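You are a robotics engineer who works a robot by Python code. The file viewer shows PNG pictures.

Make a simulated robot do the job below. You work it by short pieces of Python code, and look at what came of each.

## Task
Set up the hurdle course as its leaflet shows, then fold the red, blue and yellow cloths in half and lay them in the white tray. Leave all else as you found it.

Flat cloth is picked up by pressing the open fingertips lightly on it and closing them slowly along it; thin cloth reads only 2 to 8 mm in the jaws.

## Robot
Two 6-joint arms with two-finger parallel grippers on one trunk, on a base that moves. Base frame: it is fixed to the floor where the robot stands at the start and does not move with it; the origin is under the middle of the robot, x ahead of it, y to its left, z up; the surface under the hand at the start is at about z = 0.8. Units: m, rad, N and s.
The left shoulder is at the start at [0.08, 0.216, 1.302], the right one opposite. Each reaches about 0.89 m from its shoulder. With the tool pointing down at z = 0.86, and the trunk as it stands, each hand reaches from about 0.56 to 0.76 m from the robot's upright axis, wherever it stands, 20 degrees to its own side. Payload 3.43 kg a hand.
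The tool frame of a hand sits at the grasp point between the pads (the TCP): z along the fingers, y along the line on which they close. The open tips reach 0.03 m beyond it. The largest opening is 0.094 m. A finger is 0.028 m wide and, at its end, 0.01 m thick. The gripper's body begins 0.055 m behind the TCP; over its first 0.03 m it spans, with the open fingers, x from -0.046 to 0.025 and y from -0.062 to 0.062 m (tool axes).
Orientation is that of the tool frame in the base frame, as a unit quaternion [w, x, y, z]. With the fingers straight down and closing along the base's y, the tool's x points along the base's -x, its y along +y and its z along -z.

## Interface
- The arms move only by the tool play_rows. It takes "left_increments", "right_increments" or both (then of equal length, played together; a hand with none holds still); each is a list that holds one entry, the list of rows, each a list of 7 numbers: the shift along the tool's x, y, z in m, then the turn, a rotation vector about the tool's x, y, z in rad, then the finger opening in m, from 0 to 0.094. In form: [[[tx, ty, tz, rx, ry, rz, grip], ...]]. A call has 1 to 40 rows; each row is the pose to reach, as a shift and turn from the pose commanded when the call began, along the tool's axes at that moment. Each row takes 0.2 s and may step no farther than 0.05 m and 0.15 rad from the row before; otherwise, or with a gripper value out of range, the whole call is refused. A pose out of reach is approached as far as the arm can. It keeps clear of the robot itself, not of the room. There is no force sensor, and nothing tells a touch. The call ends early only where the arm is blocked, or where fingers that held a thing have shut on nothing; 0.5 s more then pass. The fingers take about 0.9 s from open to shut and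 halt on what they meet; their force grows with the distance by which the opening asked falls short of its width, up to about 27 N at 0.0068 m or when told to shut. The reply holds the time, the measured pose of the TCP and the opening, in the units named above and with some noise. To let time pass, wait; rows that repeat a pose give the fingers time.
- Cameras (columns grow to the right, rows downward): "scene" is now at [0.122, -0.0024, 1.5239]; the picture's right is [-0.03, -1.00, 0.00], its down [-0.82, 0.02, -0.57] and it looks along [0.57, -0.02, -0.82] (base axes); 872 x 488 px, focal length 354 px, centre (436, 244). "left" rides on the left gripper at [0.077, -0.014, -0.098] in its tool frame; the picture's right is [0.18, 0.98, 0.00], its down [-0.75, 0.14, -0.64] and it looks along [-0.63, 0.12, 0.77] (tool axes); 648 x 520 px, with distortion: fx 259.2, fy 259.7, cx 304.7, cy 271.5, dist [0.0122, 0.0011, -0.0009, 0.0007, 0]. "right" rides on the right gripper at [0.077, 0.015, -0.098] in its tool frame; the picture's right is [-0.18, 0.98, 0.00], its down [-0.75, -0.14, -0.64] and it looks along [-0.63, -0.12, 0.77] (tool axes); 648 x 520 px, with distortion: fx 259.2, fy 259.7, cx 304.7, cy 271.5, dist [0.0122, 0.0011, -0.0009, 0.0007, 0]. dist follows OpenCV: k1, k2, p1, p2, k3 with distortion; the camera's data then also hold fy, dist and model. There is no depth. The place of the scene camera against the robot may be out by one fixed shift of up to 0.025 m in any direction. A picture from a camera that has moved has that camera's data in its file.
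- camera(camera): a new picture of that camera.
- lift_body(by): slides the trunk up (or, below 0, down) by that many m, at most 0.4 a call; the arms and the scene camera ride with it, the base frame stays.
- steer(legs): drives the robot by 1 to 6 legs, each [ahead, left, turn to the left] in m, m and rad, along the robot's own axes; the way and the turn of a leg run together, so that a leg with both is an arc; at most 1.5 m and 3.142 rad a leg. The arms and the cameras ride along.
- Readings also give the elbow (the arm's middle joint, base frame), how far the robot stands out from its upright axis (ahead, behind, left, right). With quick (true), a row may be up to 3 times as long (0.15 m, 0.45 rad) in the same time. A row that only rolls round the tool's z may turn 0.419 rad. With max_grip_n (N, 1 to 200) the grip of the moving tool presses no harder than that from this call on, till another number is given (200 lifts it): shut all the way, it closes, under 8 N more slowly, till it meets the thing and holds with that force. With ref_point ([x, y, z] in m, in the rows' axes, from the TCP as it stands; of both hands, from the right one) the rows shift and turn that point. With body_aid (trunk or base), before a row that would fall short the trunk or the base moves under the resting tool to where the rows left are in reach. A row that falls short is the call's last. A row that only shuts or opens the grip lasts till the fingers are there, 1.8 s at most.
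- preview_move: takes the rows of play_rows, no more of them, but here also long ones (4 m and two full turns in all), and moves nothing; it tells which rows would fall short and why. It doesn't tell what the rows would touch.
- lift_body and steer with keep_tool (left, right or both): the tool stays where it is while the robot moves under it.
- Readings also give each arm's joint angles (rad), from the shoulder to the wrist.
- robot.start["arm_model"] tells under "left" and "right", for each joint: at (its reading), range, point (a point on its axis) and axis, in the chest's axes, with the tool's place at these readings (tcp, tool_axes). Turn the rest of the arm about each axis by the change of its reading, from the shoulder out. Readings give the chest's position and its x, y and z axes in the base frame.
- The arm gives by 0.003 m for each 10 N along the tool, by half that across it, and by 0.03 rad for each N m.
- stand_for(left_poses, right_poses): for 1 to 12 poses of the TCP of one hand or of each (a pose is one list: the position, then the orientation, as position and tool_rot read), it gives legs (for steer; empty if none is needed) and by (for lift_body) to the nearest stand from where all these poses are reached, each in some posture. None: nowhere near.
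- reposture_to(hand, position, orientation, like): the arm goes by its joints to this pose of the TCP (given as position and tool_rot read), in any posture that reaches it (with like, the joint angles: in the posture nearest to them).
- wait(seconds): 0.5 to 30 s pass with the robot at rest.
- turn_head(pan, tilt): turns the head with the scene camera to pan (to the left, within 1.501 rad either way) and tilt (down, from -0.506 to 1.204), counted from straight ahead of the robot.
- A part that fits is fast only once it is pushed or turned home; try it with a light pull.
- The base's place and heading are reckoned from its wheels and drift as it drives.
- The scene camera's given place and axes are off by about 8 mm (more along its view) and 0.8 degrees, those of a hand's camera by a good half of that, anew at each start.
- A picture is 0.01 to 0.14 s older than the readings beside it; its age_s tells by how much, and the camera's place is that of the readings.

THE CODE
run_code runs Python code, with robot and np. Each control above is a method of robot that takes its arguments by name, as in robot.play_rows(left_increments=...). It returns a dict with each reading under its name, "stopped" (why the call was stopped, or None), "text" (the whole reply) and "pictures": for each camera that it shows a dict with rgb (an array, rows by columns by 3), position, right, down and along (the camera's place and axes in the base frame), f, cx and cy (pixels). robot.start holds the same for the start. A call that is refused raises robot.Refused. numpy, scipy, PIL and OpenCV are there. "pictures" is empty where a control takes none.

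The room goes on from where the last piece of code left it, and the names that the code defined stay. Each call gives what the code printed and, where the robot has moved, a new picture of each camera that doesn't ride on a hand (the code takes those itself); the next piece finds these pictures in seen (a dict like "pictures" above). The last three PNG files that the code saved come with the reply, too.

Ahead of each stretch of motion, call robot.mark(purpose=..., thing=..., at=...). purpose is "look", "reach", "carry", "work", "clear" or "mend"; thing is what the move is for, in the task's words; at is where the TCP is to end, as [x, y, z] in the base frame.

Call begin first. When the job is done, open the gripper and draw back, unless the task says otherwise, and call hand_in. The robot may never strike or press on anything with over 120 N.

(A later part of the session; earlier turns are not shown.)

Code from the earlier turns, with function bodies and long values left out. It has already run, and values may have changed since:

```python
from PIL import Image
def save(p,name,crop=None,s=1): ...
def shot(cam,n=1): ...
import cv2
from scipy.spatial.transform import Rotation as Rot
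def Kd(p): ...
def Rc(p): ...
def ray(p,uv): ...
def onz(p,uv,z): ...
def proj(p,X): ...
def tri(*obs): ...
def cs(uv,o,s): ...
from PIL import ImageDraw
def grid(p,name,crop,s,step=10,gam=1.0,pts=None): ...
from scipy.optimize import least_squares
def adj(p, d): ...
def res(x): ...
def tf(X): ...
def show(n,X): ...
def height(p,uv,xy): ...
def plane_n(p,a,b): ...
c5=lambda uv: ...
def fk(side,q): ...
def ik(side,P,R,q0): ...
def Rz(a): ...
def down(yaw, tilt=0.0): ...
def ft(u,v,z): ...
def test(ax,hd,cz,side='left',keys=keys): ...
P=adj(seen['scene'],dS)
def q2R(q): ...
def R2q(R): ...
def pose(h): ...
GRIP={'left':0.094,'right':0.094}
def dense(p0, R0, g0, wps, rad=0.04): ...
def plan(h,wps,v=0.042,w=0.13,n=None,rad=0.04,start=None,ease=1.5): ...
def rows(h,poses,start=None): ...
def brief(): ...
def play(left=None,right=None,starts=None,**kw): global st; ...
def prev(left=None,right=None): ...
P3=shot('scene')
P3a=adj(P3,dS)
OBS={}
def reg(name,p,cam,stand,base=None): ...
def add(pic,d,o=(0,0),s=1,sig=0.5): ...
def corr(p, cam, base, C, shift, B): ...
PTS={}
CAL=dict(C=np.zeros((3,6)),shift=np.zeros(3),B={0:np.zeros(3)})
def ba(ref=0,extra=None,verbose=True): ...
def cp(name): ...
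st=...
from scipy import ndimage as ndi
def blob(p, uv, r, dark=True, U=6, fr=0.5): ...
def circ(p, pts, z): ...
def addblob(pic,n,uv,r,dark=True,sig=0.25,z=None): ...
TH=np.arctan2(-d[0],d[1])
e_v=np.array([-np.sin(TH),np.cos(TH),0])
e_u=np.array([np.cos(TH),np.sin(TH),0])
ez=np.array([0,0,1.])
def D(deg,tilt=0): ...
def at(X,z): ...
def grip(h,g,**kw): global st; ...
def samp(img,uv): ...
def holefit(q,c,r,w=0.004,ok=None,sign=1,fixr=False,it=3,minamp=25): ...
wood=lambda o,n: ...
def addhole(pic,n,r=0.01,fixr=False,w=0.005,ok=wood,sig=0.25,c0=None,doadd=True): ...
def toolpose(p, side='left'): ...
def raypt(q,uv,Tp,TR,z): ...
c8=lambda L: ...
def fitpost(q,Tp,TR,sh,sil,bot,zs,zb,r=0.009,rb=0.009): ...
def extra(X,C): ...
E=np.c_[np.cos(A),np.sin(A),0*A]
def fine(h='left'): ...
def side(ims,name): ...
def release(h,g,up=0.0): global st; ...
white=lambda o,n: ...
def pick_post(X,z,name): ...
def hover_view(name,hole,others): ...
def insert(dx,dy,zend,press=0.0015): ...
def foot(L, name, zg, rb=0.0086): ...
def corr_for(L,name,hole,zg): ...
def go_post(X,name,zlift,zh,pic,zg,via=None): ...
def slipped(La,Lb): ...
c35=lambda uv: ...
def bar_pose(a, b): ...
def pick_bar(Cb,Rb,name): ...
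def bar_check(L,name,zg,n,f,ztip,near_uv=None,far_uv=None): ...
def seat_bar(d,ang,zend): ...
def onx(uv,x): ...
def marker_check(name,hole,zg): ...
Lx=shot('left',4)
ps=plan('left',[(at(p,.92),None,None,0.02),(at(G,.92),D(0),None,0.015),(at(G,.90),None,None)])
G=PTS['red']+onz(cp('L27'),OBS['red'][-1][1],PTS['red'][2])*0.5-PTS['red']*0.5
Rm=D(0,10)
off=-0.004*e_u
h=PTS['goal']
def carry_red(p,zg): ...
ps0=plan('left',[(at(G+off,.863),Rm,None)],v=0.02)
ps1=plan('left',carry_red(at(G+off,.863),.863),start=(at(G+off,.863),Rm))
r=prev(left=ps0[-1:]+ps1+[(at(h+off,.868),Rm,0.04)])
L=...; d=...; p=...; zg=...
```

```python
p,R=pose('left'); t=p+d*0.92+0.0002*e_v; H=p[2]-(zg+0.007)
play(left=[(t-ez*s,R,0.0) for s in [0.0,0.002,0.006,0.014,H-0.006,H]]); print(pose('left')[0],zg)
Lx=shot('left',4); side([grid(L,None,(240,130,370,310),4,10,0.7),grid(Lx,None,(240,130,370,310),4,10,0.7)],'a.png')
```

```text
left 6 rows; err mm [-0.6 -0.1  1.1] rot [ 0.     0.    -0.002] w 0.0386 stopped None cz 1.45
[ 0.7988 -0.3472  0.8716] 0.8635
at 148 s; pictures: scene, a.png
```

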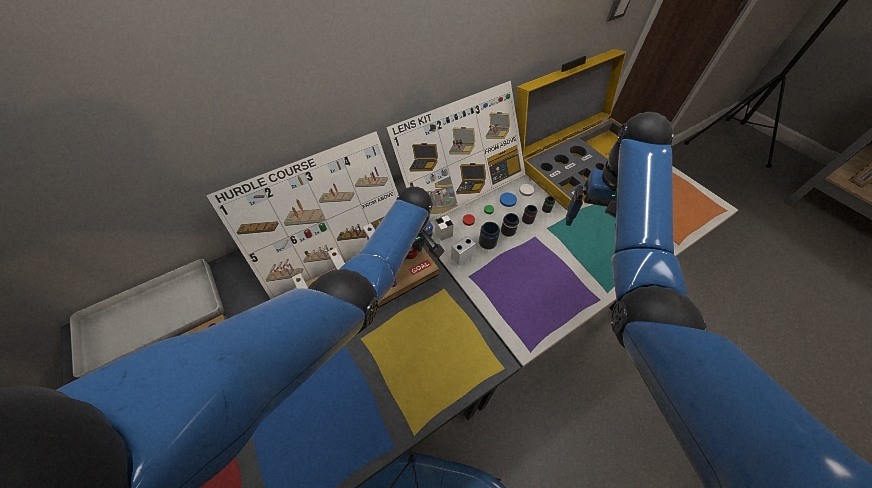

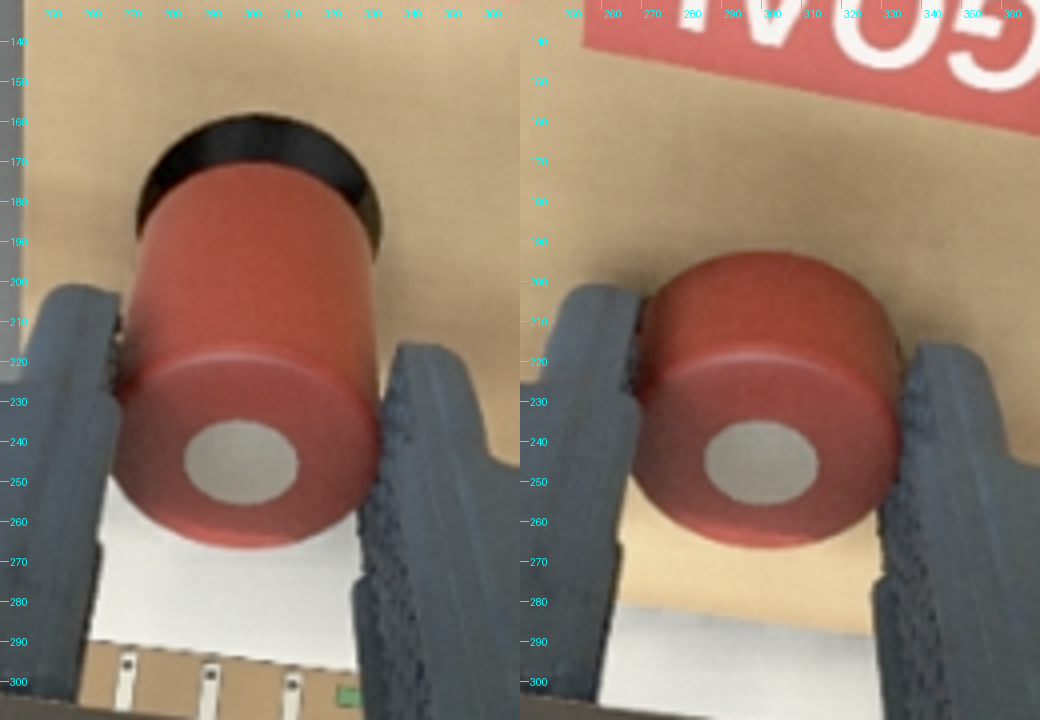

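```python
c2=lambda uv:cs(uv,(0,0),2); c3=lambda uv:cs(uv,(150,0),3)
RIM=[('L13','L',c35((720,503))),('L13','L',c35((1215,596))),('L13','N',c35((665,560))),('L13','N',c35((530,1085))),
('L17','L',c35((780,240))),('L17','L',c35((1215,333))),('L17','N',c35((715,310))),('L17','N',c35((532,1075))),
('L15','N',c35((800,30))),('L15','N',c35((612,780))),('L15','R',c35((640,815))),('L15','R',c35((1050,875))),('L15','F',c35((1095,860))),('L15','F',c35((1222,675))),
('L11','N',c35((825,30))),('L11','N',c35((580,940))),('L11','R',c35((610,975))),('L11','R',c35((1020,1027))),('L11','F',c35((1050,1010))),('L11','F',c35((1222,766))),
('L25','N',c3((380,20))),('L25','N',c3((372,200))),('L25','R',c3((430,285))),('L25','R',c3((1040,408))),('L2','F',c2((1195,85))),('L2','F',c2((850,590))),('L2','L',c2((990,5))),('L2','L',c2((1185,55)))]
def f(a):
    r=[]
    for pic,e,uv in RIM:
        X=Rz(-a[5])@(tf(onz(cp(pic),uv,a[4]))-[.9,.13,0])+[.9,.13,0]
        r.append({'N':X[0]-a[0],'F':X[0]-a[1],'L':X[1]-a[2],'R':X[1]-a[3]}[e]*1000)
    return r
s=least_squares(f,[.815,.99,.284,-.026,.835,0]); print('tray near,far,left,right,z,turn',s.x,np.round(s.fun,1))
def cloth_mask(p,col):
    h=cv2.cvtColor(p['rgb'],cv2.COLOR_RGB2HSV).astype(int); H,S_,V=h[...,0],h[...,1],h[...,2]
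    return {'red':((H<8)|(H>170))&(S_>95)&(V>35),'blue':(H>100)&(H<115)&(S_>90)&(V>45),'yellow':(H>19)&(H<32)&(S_>110)&(V>60)}[col]
def topview(q,u0,u1,v0,v1,z=0.802,res=0.001):
    U,V=np.meshgrid(np.arange(u1,u0,-res),np.arange(v1,v0,-res),indexing='ij')
    X=U[...,None]*e_u+V[...,None]*e_v+ez*z; uv=proj(q,X.reshape(-1,3)).reshape(*U.shape,2).astype(np.float32)
    return cv2.remap(q['rgb'],uv[...,0],uv[...,1],cv2.INTER_CUBIC),U,V
def tv_save(q,name,u0,u1,v0,v1,z=0.802,res=0.001,gam=0.7,step=0.05):
    im,U,V=topview(q,u0,u1,v0,v1,z,res); I=Image.fromarray((255*(im/255.)**gam).astype(np.uint8)); d=ImageDraw.Draw(I)
    for u in np.arange(np.ceil(u0/step)*step,u1,step): y=(u1-u)/res; d.line([(0,y),(10,y)],fill=(0,255,255)); d.text((12,y-5),'%.2f'%u,fill=(0,255,255))
    for v in np.arange(np.ceil(v0/step)*step,v1,step): x=(v1-v)/res; d.line([(x,0),(x,10)],fill=(0,255,255)); d.text((x-12,12),'%.2f'%v,fill=(0,255,255))
    if name: I.save(name)
    return I
def cloth_geom(q,col,vc,z=0.802):
    im,U,V=topview(q,.29,.62,vc-.145,vc+.145,z); m=cloth_mask({'rgb':im},col); m=ndi.binary_opening(m,iterations=2)
    lb,n=ndi.label(m); m=ndi.binary_fill_holes(lb==1+np.argmax(ndi.sum(m,lb,range(1,n+1))))
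    u,v=U[m],V[m]; cor=[]
    for su,sv in((1,1),(1,-1),(-1,-1),(-1,1)): i=np.argmax(su*u+sv*v); cor.append((u[i],v[i]))
    cor=np.array(cor); print(col,'area',m.sum()*1e-6,'centre',u.mean().round(4),v.mean().round(4),'corners FL FR NR NL',cor.round(3).tolist())
    for dv in(.08,-.08):
        k=np.abs(v-(v.mean()+dv))<.01; print('   at v %.3f: u %.3f..%.3f'%(v.mean()+dv,np.percentile(u[k],.3),np.percentile(u[k],99.7)))
    return np.array([u.mean(),v.mean()]),cor
CL={}
for col,vc in(('red',.17),('blue',-.12),('yellow',-.415)): CL[col]=cloth_geom(cp('S1'),col,vc)
tv_save(cp('S1'),'a.png',.28,1.02,-.6,.36)
for nm,X in dict(K=[0.135,0.208,1.567],Ktop=[0.135-.2426*.2,0.208-.2376*.2,1.567+.188]).items():
    B=CAL['B'][0]; show(nm,Rz(B[2])@np.array(X)+[B[0],B[1],0])
b=st['robot x, y, heading']; print('axis',tf([b[0],b[1],0]),np.degrees(b[2]-TH))
```

```text
tray near,far,left,right,z,turn [ 0.8181  0.9961  0.2816 -0.0257  0.8355  0.0145] [-0.2 -0.4  0.1 -1.2  0.2  0.4 -0.4  1.  -0.4 -0.  -1.1 -0.7  1.9  1.6  0.9 -0.2 -0.3  1.2 -0.6 -3.8 -0.3  0.5  0.6  0.4  1.4 -0.6  0.4 -0.5]
red area 0.062664 centre 0.4539 0.1627 corners FL FR NR NL [[0.582, 0.281], [0.571, 0.037], [0.321, 0.048], [0.332, 0.296]]
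   at v 0.243: u 0.334..0.579
   at v 0.083: u 0.325..0.572
blue area 0.062597 centre 0.4569 -0.1271 corners FL FR NR NL [[0.578, -0.002], [0.58, -0.246], [0.33, -0.249], [0.328, -0.0]]
   at v -0.047: u 0.333..0.579
   at v -0.207: u 0.333..0.579
yellow area 0.06283799999999999 centre 0.4595 -0.4173 corners FL FR NR NL [[0.578, -0.293], [0.585, -0.533], [0.337, -0.542], [0.33, -0.292]]
   at v -0.337: u 0.334..0.581
   at v -0.497: u 0.337..0.583
K [0.1416 0.203  1.567 ]  table frame [0.1811 0.1687 1.567 ]
Ktop [0.0928 0.1557 1.755 ]  table frame [0.1234 0.1328 1.755 ]
axis [ 0.105 -0.185  0.   ] -45.05871744882878
at 148 s; pictures: a.png
```

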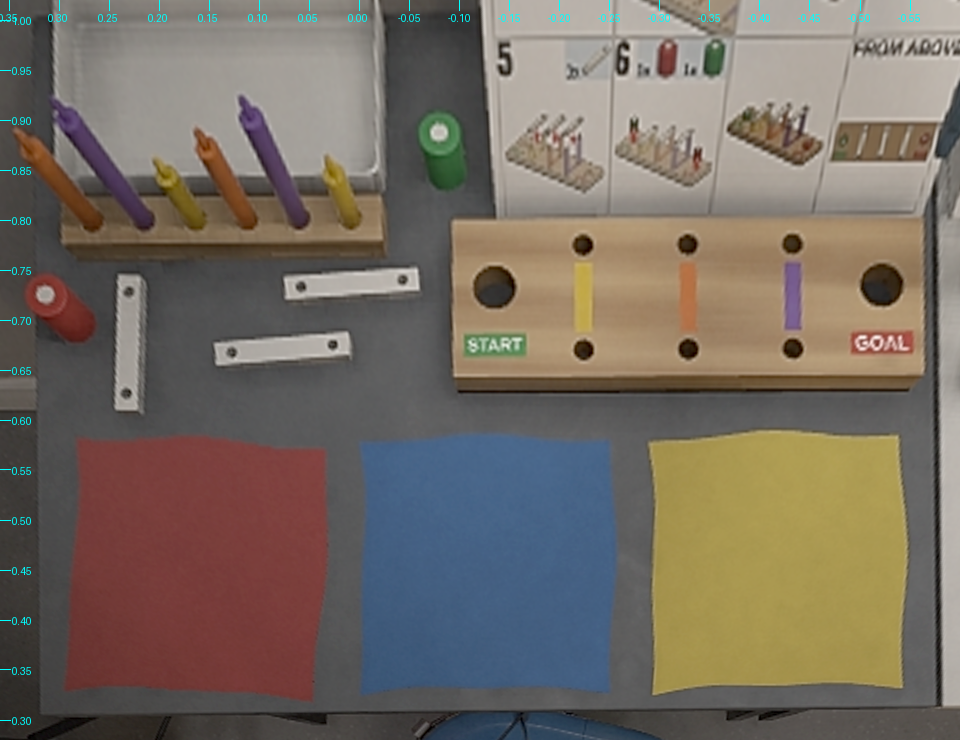

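```python
def Rv(t): return Rot.from_rotvec(-e_v*np.radians(t)).as_matrix()
def HP(h,u,v,z,t,dyaw=0):
    # pose whose fingertips are at (u,v,z), leaning t degrees forward, closing along u
    R=Rz(np.radians(dyaw))@Rv(t)@D(-90 if h=='left' else 90); return ft(u,v,z)-R[:,2]*0.03,R
def emu(P,R,stand,cz):
    b=st['robot x, y, heading']; hd=TH+np.radians(stand[2]); M=Rz(b[2]-hd)
    return M@(P-ft(stand[0],stand[1],0))+[b[0],b[1],st['chest position'][2]-cz],M@R
def ikq(h,P,R,stand,cz):
    Rb=Rz(TH+np.radians(stand[2])); Pc=Rb.T@(P-ft(stand[0],stand[1],cz)); sg=1 if h=='left' else -1
    q,e=ik(h,Pc,Rb.T@R,[sg*np.arctan2(Pc[1]-sg*.216,Pc[0]-.08),.4,0,1.3,0,-1.5,-1.5]); _,_,pts=fk(h,q)
    return q.round(2),round(e,3),tf(Rb@pts[3]+ft(stand[0],stand[1],cz)).round(2)
def trial(stand,cz,seq,vc,hw=0.075,pv=True):
    out={}
    for h,sg in(('left',1),('right',-1)):
        ps=[]
        for (u,z,t) in seq:
            P,R=HP(h,u,vc+sg*hw,z,t); print('  ',h,(u,z,t),*ikq(h,P,R,stand,cz)); ps.append((*emu(P,R,stand,cz),0.05))
        out[h]=ps
    if pv: prev(**out)
print('red from A'); trial((.03,-.03,8),1.31,[(.47,.86,12),(.454,.80,0),(.50,.88,15),(.57,.96,30)],.163)
print('tray'); trial((.12,-.03,8),1.31,[(.70,.96,30),(.95,.95,45),(.91,.88,38),(.865,.82,30)],.128)
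```

```text
red from A
   left (0.47, 0.86, 12) [-0.01  0.06  0.    2.08  0.03 -1.93 -1.68] 0.0 [0.14 0.2  0.95]
   left (0.454, 0.8, 0) [-0.02  0.09  0.    1.86  0.   -1.95 -1.69] 0.0 [0.15 0.2  0.95]
   left (0.5, 0.88, 15) [-0.02  0.12  0.    2.06  0.03 -1.92 -1.68] 0.0 [0.16 0.2  0.96]
   left (0.57, 0.96, 30) [-0.02  0.24  0.    2.1   0.06 -1.83 -1.66] 0.0 [0.2  0.21 0.97]
   right (0.47, 0.86, 12) [-0.71  0.26  0.    1.81 -0.17 -1.93 -0.79] 0.0 [ 0.23 -0.13  0.97]
   right (0.454, 0.8, 0) [-0.65  0.28  0.    1.6   0.   -1.88 -0.78] 0.0 [ 0.23 -0.14  0.97]
   right (0.5, 0.88, 15) [-0.68  0.31  0.    1.79 -0.2  -1.92 -0.84] 0.0 [ 0.24 -0.13  0.98]
   right (0.57, 0.96, 30) [-0.66  0.41  0.    1.84 -0.38 -1.85 -0.95] 0.0 [ 0.26 -0.11  0.99]
every row is in reach
tray
   left (0.7, 0.96, 30) [-0.12  0.33  0.    1.97  0.01 -1.78 -1.59] 0.0 [0.32 0.2  0.98]
   left (0.95, 0.95, 45) [-0.13  0.85  0.    0.9   0.01 -0.96 -1.59] 0.0 [0.46 0.2  1.1 ]
   left (0.91, 0.88, 38) [-0.13  0.76  0.    0.9   0.01 -1.   -1.59] 0.0 [0.45 0.2  1.07]
   left (0.865, 0.82, 30) [-0.12  0.69  0.    0.89  0.01 -1.06 -1.59] 0.0 [0.43 0.2  1.06]
   right (0.7, 0.96, 30) [-0.54  0.42  0.    1.82 -0.33 -1.81 -1.04] 0.0 [ 0.37 -0.12  1.  ]
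   right (0.95, 0.95, 45) [-0.34  0.89  0.    0.82 -0.39 -1.01 -1.01] 0.0 [ 0.5  -0.09  1.11]
   right (0.91, 0.88, 38) [-0.35  0.81  0.    0.8  -0.34 -1.04 -0.99] 0.0 [ 0.48 -0.1   1.09]
   right (0.865, 0.82, 30) [-0.36  0.76  0.    0.77 -0.28 -1.08 -0.99] 0.0 [ 0.47 -0.1   1.07]
every row is in reach
at 148 s; pictures: scene
```

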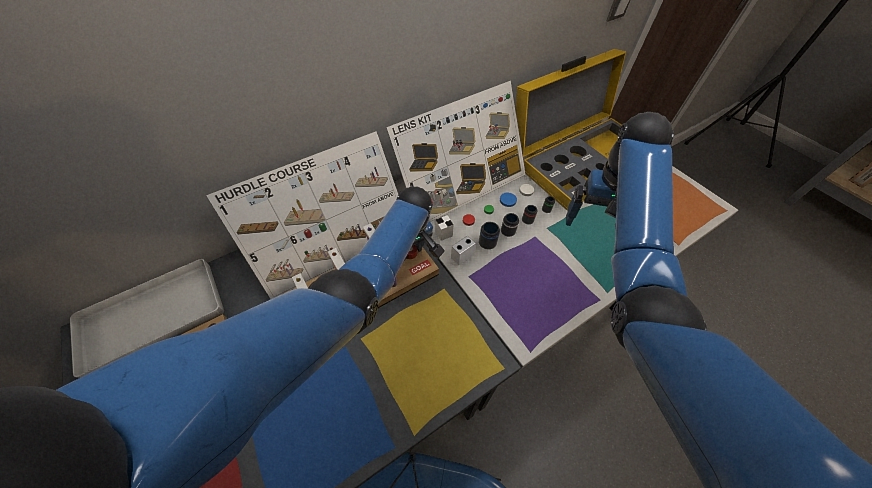

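```python
def onwall(p,uv,uw=1.008):
    o,v=ray(p,uv); return o+v*(uw-o@e_u)/(v@e_u)
Ks=onwall(P3a,(500,273)); Kt=onwall(P3a,(518,10)); K=np.array([0.135,0.208,1.567]); print('K shadow',Ks,Kt)
d=np.array([-0.2426,-0.2376,0.9406])
for H in (0.55,0.6,0.65):
    A=np.zeros((3,3));b=np.zeros(3)
    for o,x in((Ks,K),(Kt,K+d*H)):
        v=(x-o)/np.linalg.norm(x-o); Pm=np.eye(3)-np.outer(v,v); A+=Pm;b+=Pm@o
    Lg=np.linalg.solve(A,b); print(H,'light',Lg)
    for nm,p,axy,cz,uvs in(('P',P,(0.03,0),1.302,[(551,262),(733,275),(640,225),(618,300)]),('P3',P3a,(0.176,-0.161),1.3837,[(577,240),(830,275),(670,208),(655,300),(483,305),(520,288)])):
        out=[]
        for uv in uvs:
            S_=onwall(p,uv); v=(S_-Lg); t=(np.array(axy)-Lg[:2])@v[:2]/(v[:2]@v[:2]); X=Lg+t*v; n=np.array([-v[1],v[0]])/np.linalg.norm(v[:2])
            out.append((round(float((X[:2]-axy)@n),3),round(float(X[2]-cz),3)))
        print('  ',nm,'light dir',np.degrees(np.arctan2(v[1],v[0])).round(0),'(left offset, height over chest)',out)
Image.fromarray((255*(P3['rgb']/255.)**.5).astype(np.uint8)).resize((1308,732)).save('a.png')
```

```text
K shadow [0.8493 0.8465 1.3116] [0.8488 0.8488 2.0354]
0.55 light [-1.5479 -1.3149  2.1727]
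   P light dir 40.0 (left offset, height over chest) [(0.125, 0.308), (-0.119, 0.328), (-0.005, 0.387), (0.008, 0.257)]
   P3 light dir 41.0 (left offset, height over chest) [(0.157, 0.321), (-0.11, 0.319), (0.04, 0.38), (0.038, 0.246), (0.333, 0.165), (0.251, 0.218)]
0.6 light [-2.0627 -1.7807  2.3581]
   P light dir 40.0 (left offset, height over chest) [(0.13, 0.306), (-0.138, 0.328), (-0.014, 0.393), (0.001, 0.251)]
   P3 light dir 41.0 (left offset, height over chest) [(0.144, 0.33), (-0.143, 0.325), (0.018, 0.392), (0.015, 0.248), (0.336, 0.157), (0.246, 0.216)]
0.65 light [-2.8283 -2.4736  2.6342]
   P light dir 41.0 (left offset, height over chest) [(0.134, 0.305), (-0.155, 0.328), (-0.022, 0.399), (-0.006, 0.245)]
   P3 light dir 41.0 (left offset, height over chest) [(0.131, 0.338), (-0.174, 0.33), (-0.004, 0.405), (-0.007, 0.249), (0.34, 0.149), (0.242, 0.215)]
at 148 s; pictures: a.png
```

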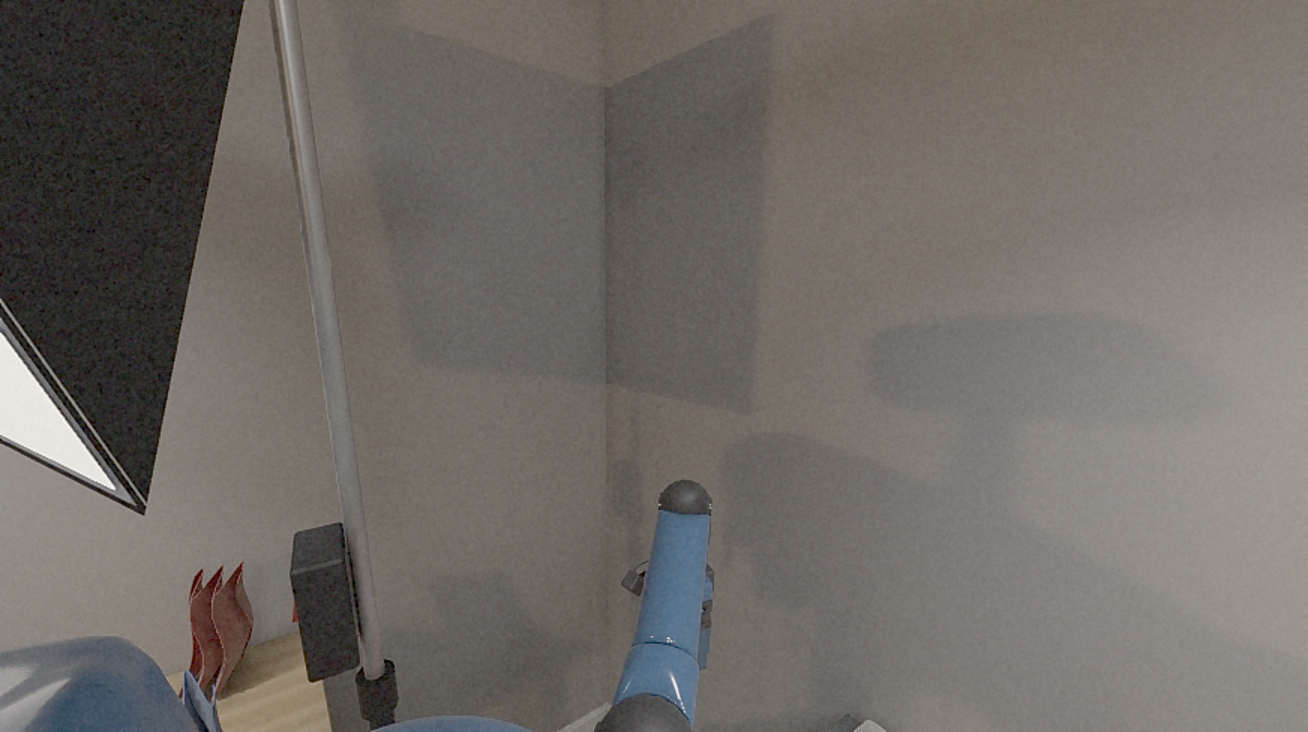

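```python
SA=(.03,-.045,8); CZ=1.31
p,R=pose('left')
tl=emu(*HP('left',.455,.238,.865,11),SA,CZ); tr=emu(*HP('right',.455,.088,.865,11),SA,CZ); print(tf(tl[0]),tf(tr[0]))
wl=[(p-R[:,2]*0.045,None,None,0.02),(ft(.57,-.51,.975),None,None,0.04),(tl[0],tl[1],0.056)]
GRIP['left']=0.056
pl=plan('left',wl); pr=plan('right',[(tr[0],tr[1],0.056)]); n=max(len(pl),len(pr)); pl=plan('left',wl,n=n); pr=plan('right',[(tr[0],tr[1],0.056)],n=n)
GRIP['left']=0.0
print(n,[ (tf(a[0]).round(2).tolist(),tf(b[0]).round(2).tolist()) for a,b in zip(pl,pr)][::3])
r=prev(left=pl,right=pr)
if 'fall short' not in r['text']:
    robot.mark(purpose="clear",thing="red marker",at=tl[0].tolist())
    release('left',0.056,up=0.001)
    pl=plan('left',wl,n=n)
    play(left=pl,right=pr); brief()
    L=shot('left',4); reg('L29',L,'left',2); save(L,'a.png')
```

```text
[ 0.5832 -0.35    1.0344] [ 0.4633 -0.4401  1.0344]
25 [([0.71, -0.51, 0.89], [0.44, -0.82, 1.07]), ([0.61, -0.51, 0.96], [0.44, -0.77, 1.06]), ([0.57, -0.49, 0.98], [0.45, -0.72, 1.06]), ([0.57, -0.47, 0.99], [0.45, -0.67, 1.05]), ([0.58, -0.44, 1.0], [0.45, -0.62, 1.05]), ([0.58, -0.42, 1.01], [0.46, -0.57, 1.05]), ([0.58, -0.39, 1.02], [0.46, -0.53, 1.04]), ([0.58, -0.37, 1.03], [0.46, -0.48, 1.04]), ([0.58, -0.35, 1.03], [0.46, -0.44, 1.03])]
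every row is in reach
release 0.0556 None moved mm [-0.1 -0.1  0.6]
left 25 rows; err mm [ 0.   1.3 -0.7] rot [-0.007 -0.004 -0.   ] w 0.0556 stopped None cz 1.4499
right 25 rows; err mm [0.1 0.5 0.2] rot [-0.004  0.     0.002] w 0.056 stopped None cz 1.4499
t 155.2 stopped None chest z 1.4499 base [0.1415, -0.1588, -0.575]
  left [ 0.6437 -0.2185  1.0337] tf [ 0.5835 -0.3487  1.0337] w 0.0556 q [0.035, 0.026, 0.0, 2.136, 0.042, -1.967, -1.731]
  right [ 0.5455 -0.3326  1.0346] tf [ 0.4636 -0.4397  1.0346] w 0.056 q [-0.757, 0.272, 0.0, 1.817, -0.166, -1.965, -0.744]
at 155 s; pictures: scene, a.png
```

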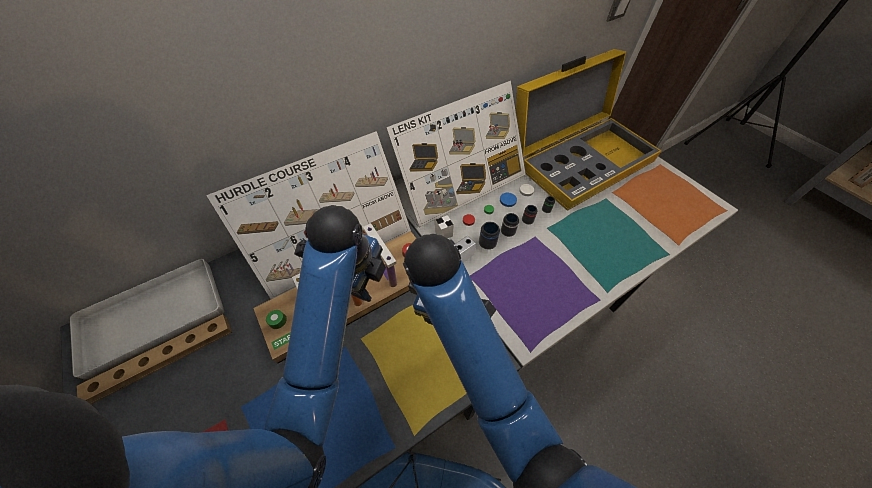

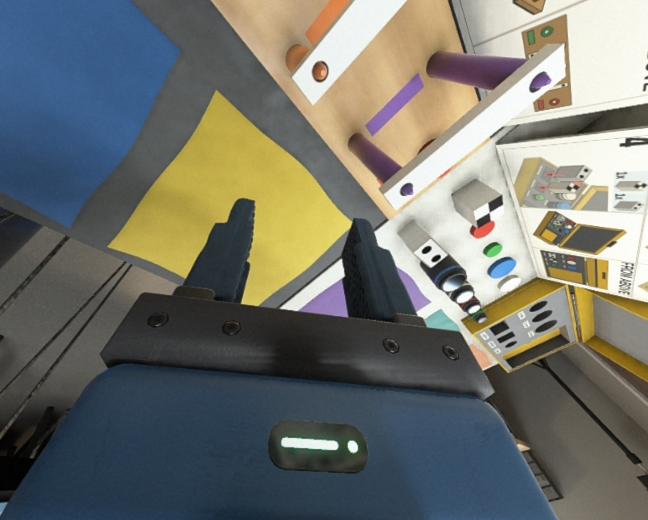

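```python
def leg_to(u,v,frame=None):
    b=st['robot x, y, heading'] if frame is None else frame; d=Rz(-b[2])@(ft(u,v,0)-[b[0],b[1],0]); return [float(d[0]),float(d[1]),0.0]
def where():
    b=st['robot x, y, heading']; print('axis',tf([b[0],b[1],0])[:2].round(3),'heading',round(np.degrees(b[2]-TH),1),'chest',st['chest position'][2],'stopped',st['stopped'])
robot.mark(purpose="reach",thing="red cloth",at=HP('left',.456,.238,.80,0)[0].tolist())
st=robot.steer(legs=[leg_to(.03,-.17)]); where()
if st['stopped'] is None:
    st=robot.lift_body(by=CZ-st['chest position'][2]); where()
if st['stopped'] is None:
    b=st['robot x, y, heading']; hd=TH+np.radians(SA[2])
    st=robot.steer(legs=[[0,0,float(hd-b[2])],leg_to(SA[0],SA[1]-0.005,[b[0],b[1],hd])]); where(); brief()
```

```text
axis [ 0.034 -0.174] heading -44.5 chest 1.4499 stopped None
axis [ 0.034 -0.174] heading -44.5 chest 1.31 stopped None
axis [ 0.029 -0.045] heading 9.1 chest 1.31 stopped None
t 163.5 stopped None chest z 1.31 base [0.0377, -0.0384, 0.37]
  left [0.3757 0.3284 0.8935] tf [0.4362 0.2422 0.8935] w 0.0556 q [0.035, 0.026, 0.0, 2.135, 0.04, -1.965, -1.728]
  right [0.4094 0.182  0.8948] tf [0.4385 0.092  0.8948] w 0.056 q [-0.757, 0.272, 0.0, 1.817, -0.166, -1.965, -0.742]
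at 163 s; pictures: scene
```

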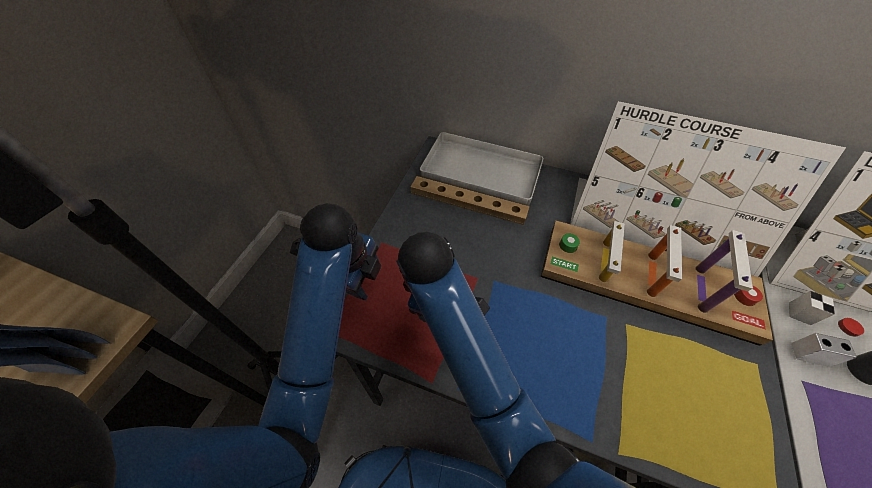

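```python
TH0=TH; MAP={n:tf(X) for n,X in PTS.items()}
LM={'r%d'%i:np.r_[MAP[n][:2],0.8265] for i,n in enumerate(['o1t','p1t','y1t','o2t','p2t','y2t'])}
LM['gdot']=np.r_[MAP['start'][:2],MAP['green'][2]+.008]; LM['rdot']=np.r_[MAP['goal'][:2],MAP['green'][2]+.008]
ORG=np.zeros(3)
def setframe(o,th):
    global ORG,TH,e_u,e_v
    ORG=np.array([o[0],o[1],0.]); TH=th; e_v=np.array([-np.sin(TH),np.cos(TH),0]); e_u=np.array([np.cos(TH),np.sin(TH),0])
def ft(u,v,z): return ORG+u*e_u+v*e_v+np.array([0,0,z])
def tf(X): X=np.array(X)-ORG; return np.array([X@e_u,X@e_v,X[2]])
def cal(p,cam): return corr(p,cam,np.array(st['robot x, y, heading']),CAL['C'],CAL['shift'],np.zeros(3))
def topview(q,u0,u1,v0,v1,z=0.802,res=0.001):
    U,V=np.meshgrid(np.arange(u1,u0,-res),np.arange(v1,v0,-res),indexing='ij')
    X=ORG+U[...,None]*e_u+V[...,None]*e_v+ez*z; X=X.reshape(-1,3); uv=proj(q,X).astype(np.float32)
    uv[(X-q['position'])@np.array(q['along'])<0.02]=-99; uv=uv.reshape(*U.shape,2)
    return cv2.remap(q['rgb'],uv[...,0],uv[...,1],cv2.INTER_CUBIC),U,V
Sq=cal(shot('scene',8),'scene')
grid(Sq,'a.png',(400,120,790,340),3.4,20,0.8,proj(Sq,[ft(*X) for X in LM.values()]))
Lq=cal(shot('left',3),'left'); Rq=cal(shot('right',3),'right')
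side([Image.fromarray(Lq['rgb']),Image.fromarray(Rq['rgb'])],'b.png')
```

```text
at 163 s; pictures: a.png, b.png
```

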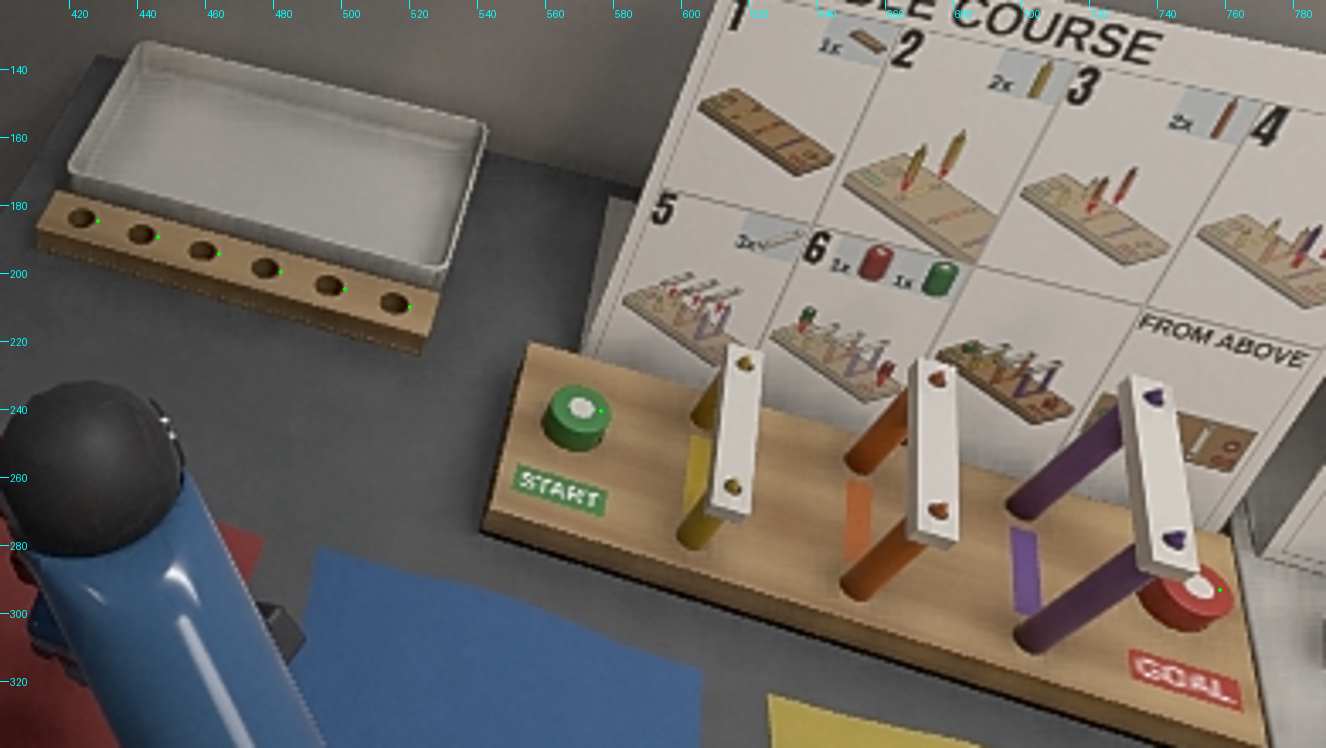

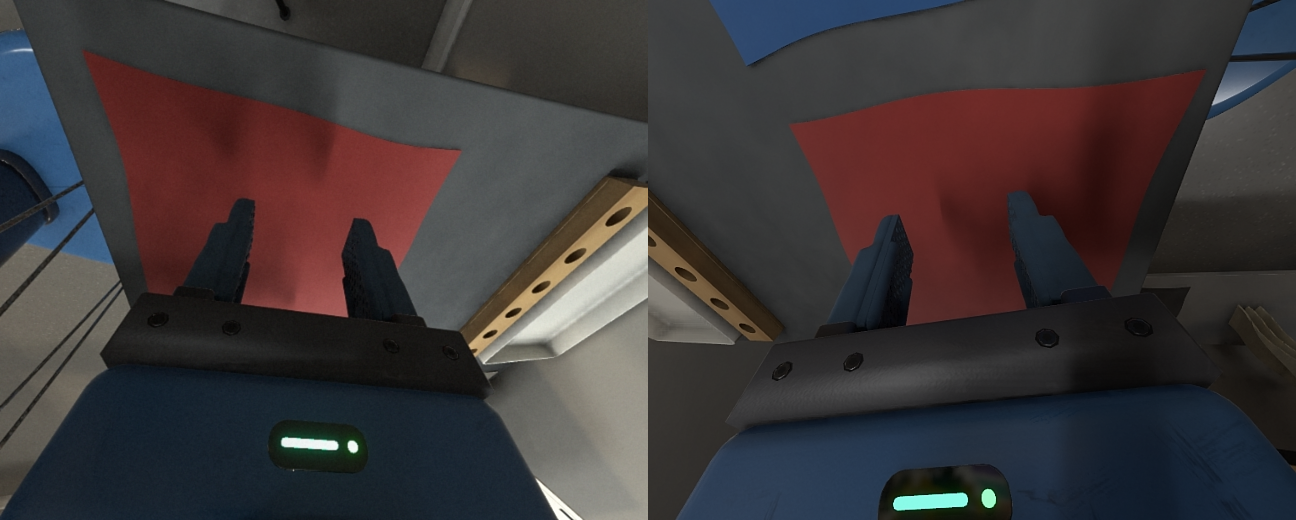

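```python
def localize(Sq,guess=(0,0),names=None):
    ob={}
    for n,X in LM.items():
        if names and n not in names: continue
        uv=proj(Sq,ft(*X))[0]+guess
        if not(10<uv[0]<860 and 10<uv[1]<478): continue
        dark=n[1]!='d'; g=Sq['rgb'].astype(np.float32); g=cv2.GaussianBlur(g.mean(2) if dark else -g.min(2),(0,0),1.5)
        x,y=int(round(uv[0])),int(round(uv[1])); w=g[y-4:y+5,x-5:x+6]; j,i=np.unravel_index(np.argmin(w),w.shape)
        try: b=blob(Sq,(x-5+i,y-4+j),7,dark)
        except Exception as e: b=None
        if b is None: continue
        c,rad,rms=circ(Sq,b[2],X[2])
        if rms<0.0012 and abs(rad-(0.01 if dark else 0.008))<0.002: ob[n]=c
    def f(a): return np.concatenate([(Rz(a[2])@LM[n]+[a[0],a[1],0]-c)[:2] for n,c in ob.items()]+[[(a[2]-TH)*0.03]])*1000
    s=least_squares(f,[ORG[0],ORG[1],TH],loss='soft_l1',x_scale=1e-3); print('landmarks',list(ob),'res mm',s.fun.round(1))
    old=ft(.7,0,0); o_u,o_v=e_u,e_v; dth=s.x[2]-TH; setframe(s.x[:2],s.x[2]); print('frame moved (u,v) mm',((ft(.7,0,0)-old)@o_u*1000).round(1),((ft(.7,0,0)-old)@o_v*1000).round(1),'turn deg',np.degrees(dth).round(2))
localize(Sq,(-5,-1))
def where():
    b=st['robot x, y, heading']; print('axis',tf([b[0],b[1],0])[:2].round(3),'heading',round(np.degrees(b[2]-TH),1),'chest',st['chest position'][2],'stopped',st['stopped'])
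where()
for nm,q,uv in[('L NL',Lq,(84,52)),('L FL',Lq,(461,151)),('R FR',Rq,(790-648,125)),('R NR',Rq,(1205-648,70)),('R blue FL',Rq,(750-648,66)),('S FR',Sq,cs((264,537),(400,120),3.4)),('S blueFL',Sq,cs((317,547),(400,120),3.4))]: print(nm,tf(onz(q,uv,.802)))
for i,uv in enumerate([(619,216),(575,256),(541,287),(513,313)]): print('L rack',tf(onz(Lq,uv,.8265))-LM['r%d'%i])
print(CL['red'])
side([tv_save(Lq,None,.28,.62,0,.33,res=0.0006),tv_save(Rq,None,.28,.62,0,.33,res=0.0006)],'a.png')
```

```text
landmarks ['r0', 'r1', 'r2', 'r3', 'r4', 'r5', 'gdot', 'rdot'] res mm [ 0.6 -0.6  0.5 -0.5  0.1 -0.2 -0.3 -0.1 -0.7 -0.1 -0.8  0.2  0.3  0.2  0.1  1.2  0. ]
frame moved (u,v) mm -1.2 12.7 turn deg 0.0
axis [ 0.03  -0.058] heading 9.1 chest 1.31 stopped None
L NL [0.3279 0.2848 0.802 ]
L FL [0.5811 0.2732 0.802 ]
R FR [0.5689 0.0231 0.802 ]
R NR [0.3169 0.0352 0.802 ]
R blue FL [ 0.5755 -0.0114  0.802 ]
S FR [0.571  0.0343 0.802 ]
S blueFL [ 0.5766 -0.001   0.802 ]
L rack [ 0.0021 -0.0074  0.    ]
L rack [ 0.0025 -0.009   0.    ]
L rack [ 0.0025 -0.0095  0.    ]
L rack [ 0.0037 -0.0107  0.    ]
(array([0.4539, 0.1627]), array([[0.582, 0.281],
       [0.571, 0.037],
       [0.321, 0.048],
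       [0.332, 0.296]]))
at 163 s; pictures: a.png
```

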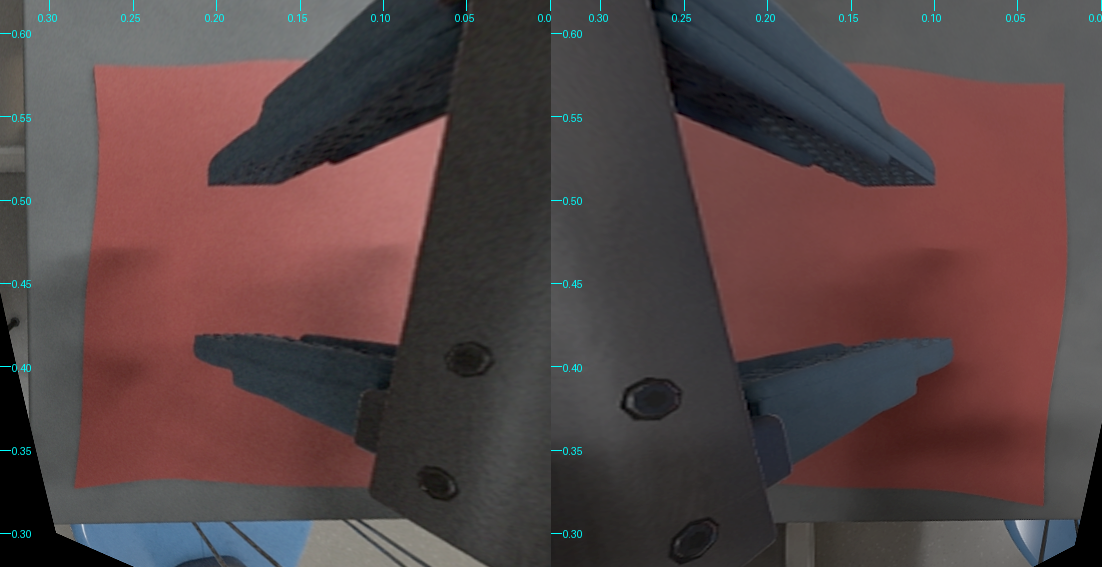

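```python
dfix=-0.009*e_v+0.001*e_u
setframe((ORG+dfix)[:2],TH)
SC_OFF=Rz(-st['robot x, y, heading'][2])@dfix
def cal(p,cam): return corr(p,cam,np.array(st['robot x, y, heading']),CAL['C'],CAL['shift']+SC_OFF,np.zeros(3))
where()
def both(wl,wr,**kw):
    n=max(len(plan('left',wl,**kw)),len(plan('right',wr,**kw))); return plan('left',wl,n=n,**kw),plan('right',wr,n=n,**kw)
def pair(u,v,z,t,dyaw=0,hw=0.08,g=None,rad=0.04):
    a=np.radians(dyaw); out=[]
    for h,sg in(('left',1),('right',-1)):
        P_,R_=HP(h,u-sg*hw*np.sin(a),v+sg*hw*np.cos(a),z,t,dyaw); out.append((P_,R_,g,rad))
    return out
def pairs(L): return [a[0] for a in L],[a[1] for a in L]
uc,vc,dy=0.449,0.157,-2.6
W=[pair(uc,vc,.815,0,dy,rad=0.01),pair(uc,vc,.8005,0,dy)]
pl,pr=both(*pairs(W),v=0.016)
r=prev(left=pl,right=pr)
if 'fall short' not in r['text']:
    robot.mark(purpose="reach",thing="red cloth",at=pl[-1][0].tolist())
    play(left=pl,right=pr); brief()
    side([Image.fromarray(shot('left',2)['rgb']),Image.fromarray(shot('right',2)['rgb'])],'b.png')
```

```text
axis [ 0.029 -0.049] heading 9.1 chest 1.31 stopped None
every row is in reach
left 6 rows; err mm [-0.  -0.2  0.9] rot [-0.003 -0.    -0.002] w 0.0557 stopped None cz 1.3101
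right 6 rows; err mm [-0.1 -0.5  0.7] rot [ 0.    -0.003 -0.   ] w 0.056 stopped None cz 1.3101
t 165.1 stopped None chest z 1.3101 base [0.0378, -0.0386, 0.37]
  left [0.3918 0.33   0.8314] tf [0.4526 0.2367 0.8314] w 0.0557 q [0.003, 0.113, 0.0, 1.833, 0.002, -1.948, -1.78]
  right [0.4182 0.1719 0.8312] tf [0.4452 0.0766 0.8312] w 0.056 q [-0.663, 0.278, 0.0, 1.613, -0.003, -1.887, -0.705]
at 165 s; pictures: scene, b.png
```

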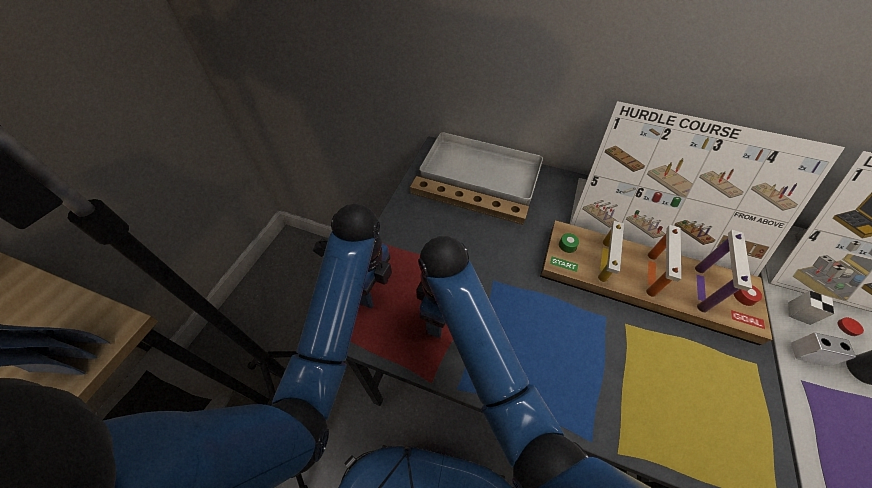

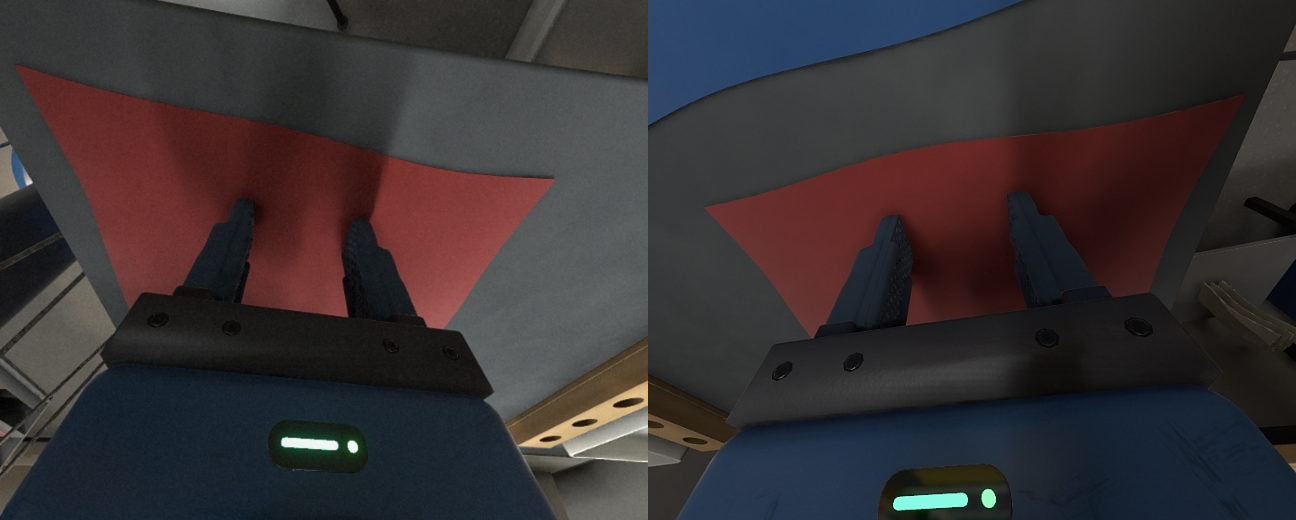

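```python
robot.mark(purpose="work",thing="red cloth",at=pose('left')[0].tolist())
def press(dl,dr):
    (pl_,Rl),(pr_,Rr)=pose('left'),pose('right')
    play(left=[(pl_-ez*dl,Rl,GRIP['left'])],right=[(pr_-ez*dr,Rr,GRIP['right'])])
    a,b=pl_[2]-pose('left')[0][2],pr_[2]-pose('right')[0][2]; print('sank mm',round(a*1000,1),round(b*1000,1),'z',pose('left')[0][2],pose('right')[0][2]); return a,b
def close_slow(seq=(0.050,0.044,0.038,0.032,0.026,0.020,0.014,0.0,0.0,0.0)):
    global st
    rw=[[0,0,0,0,0,0,g] for g in seq]
    st=robot.play_rows(left_increments=[rw],right_increments=[rw]); GRIP['left']=GRIP['right']=0.0; brief()
def hands(name='b.png',gam=0.8):
    side([grid(shot('left',3),None,(0,0,648,400),1,0,gam),grid(shot('right',3),None,(0,0,648,400),1,0,gam)],name)
a,b=press(0.0015,0.0015)
if a<0.0008 and b<0.0008:
    close_slow(); hands()
```

```text
left 1 rows; err mm [ 0.1 -0.1  1.4] rot [0. 0. 0.] w 0.0557 stopped None cz 1.3101
right 1 rows; err mm [-0.1  0.   1.4] rot [0. 0. 0.] w 0.0559 stopped None cz 1.3101
sank mm 0.1 0.1 z 0.8313 0.8311
t 174.1 stopped None chest z 1.31 base [0.0378, -0.0386, 0.37]
  left [0.39   0.3292 0.8313] tf [0.4506 0.2363 0.8313] w 0.0052 q [0.002, 0.112, 0.0, 1.834, -0.002, -1.948, -1.78]
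  right [0.4166 0.1724 0.8315] tf [0.4438 0.0775 0.8315] w 0.0078 q [-0.66, 0.279, 0.0, 1.609, 0.007, -1.887, -0.705]
at 174 s; pictures: scene, b.png
```

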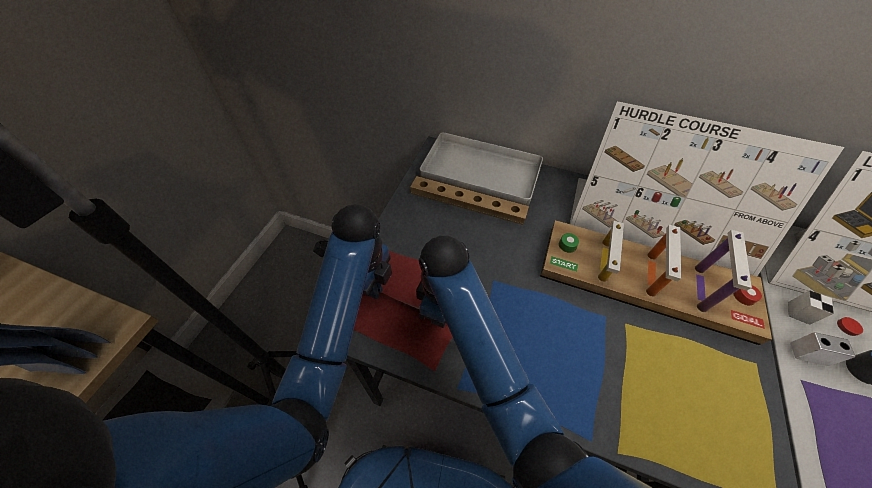

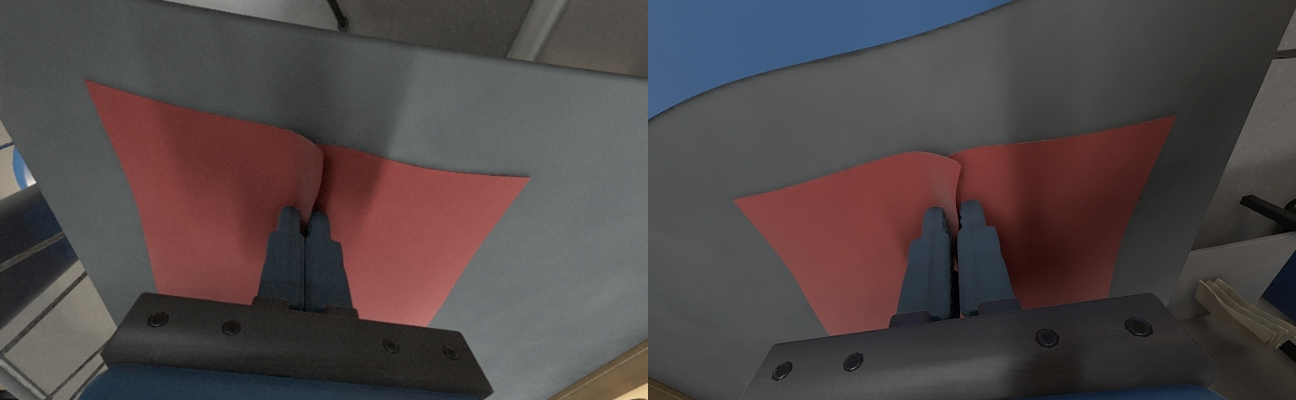

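```python
Lq=cal(shot('left',2),'left'); Rq=cal(shot('right',2),'right')
for h,q,n_,f_ in(('left',Lq,(86,80),(530,178)),('right',Rq,(1177-648,116),(733-648,200))):
    c=tf(pose(h)[0]); N_=tf(onz(q,n_,.802));F_=tf(onz(q,f_,.802)); print(h,'near',(N_-c)[:2],'far',(F_-c)[:2])
cl,cr=tf(pose('left')[0]),tf(pose('right')[0]); cu,cv=(cl+cr)[:2]/2; HW=np.linalg.norm((cl-cr)[:2])/2; print(cu,cv,HW)
W=[pair(cu+.004,cv,.83,5,dy,HW),pair(cu+.035,cv,.90,17,dy/2,HW),pair(cu+.10,cv-.01,.965,28,0,HW)]
pl,pr=both(*pairs(W),v=0.025,w=0.08)
r=prev(left=pl,right=pr)
if 'fall short' not in r['text']:
    robot.mark(purpose="work",thing="red cloth, folded in half as it lifts",at=pl[-1][0].tolist())
    play(left=pl,right=pr); hands()
    grid(shot('scene',4),'c.png',(300,140,560,400),4,20,0.7)
```

```text
left near [-0.1     0.0577] far [0.115  0.0454]
right near [-0.1066 -0.0299] far [ 0.106 -0.044]
0.44720006893904246 0.1568976850997552 0.07952012323934111
every row is in reach
left 10 rows; err mm [ 2.   1.1 -2.2] rot [-0.005  0.004 -0.001] w 0.0022 stopped None cz 1.31
right 10 rows; err mm [ 1.3  1.2 -2.4] rot [-0.009 -0.001 -0.   ] w 0.0024 stopped None cz 1.31
at 178 s; pictures: scene, b.png, c.png
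```

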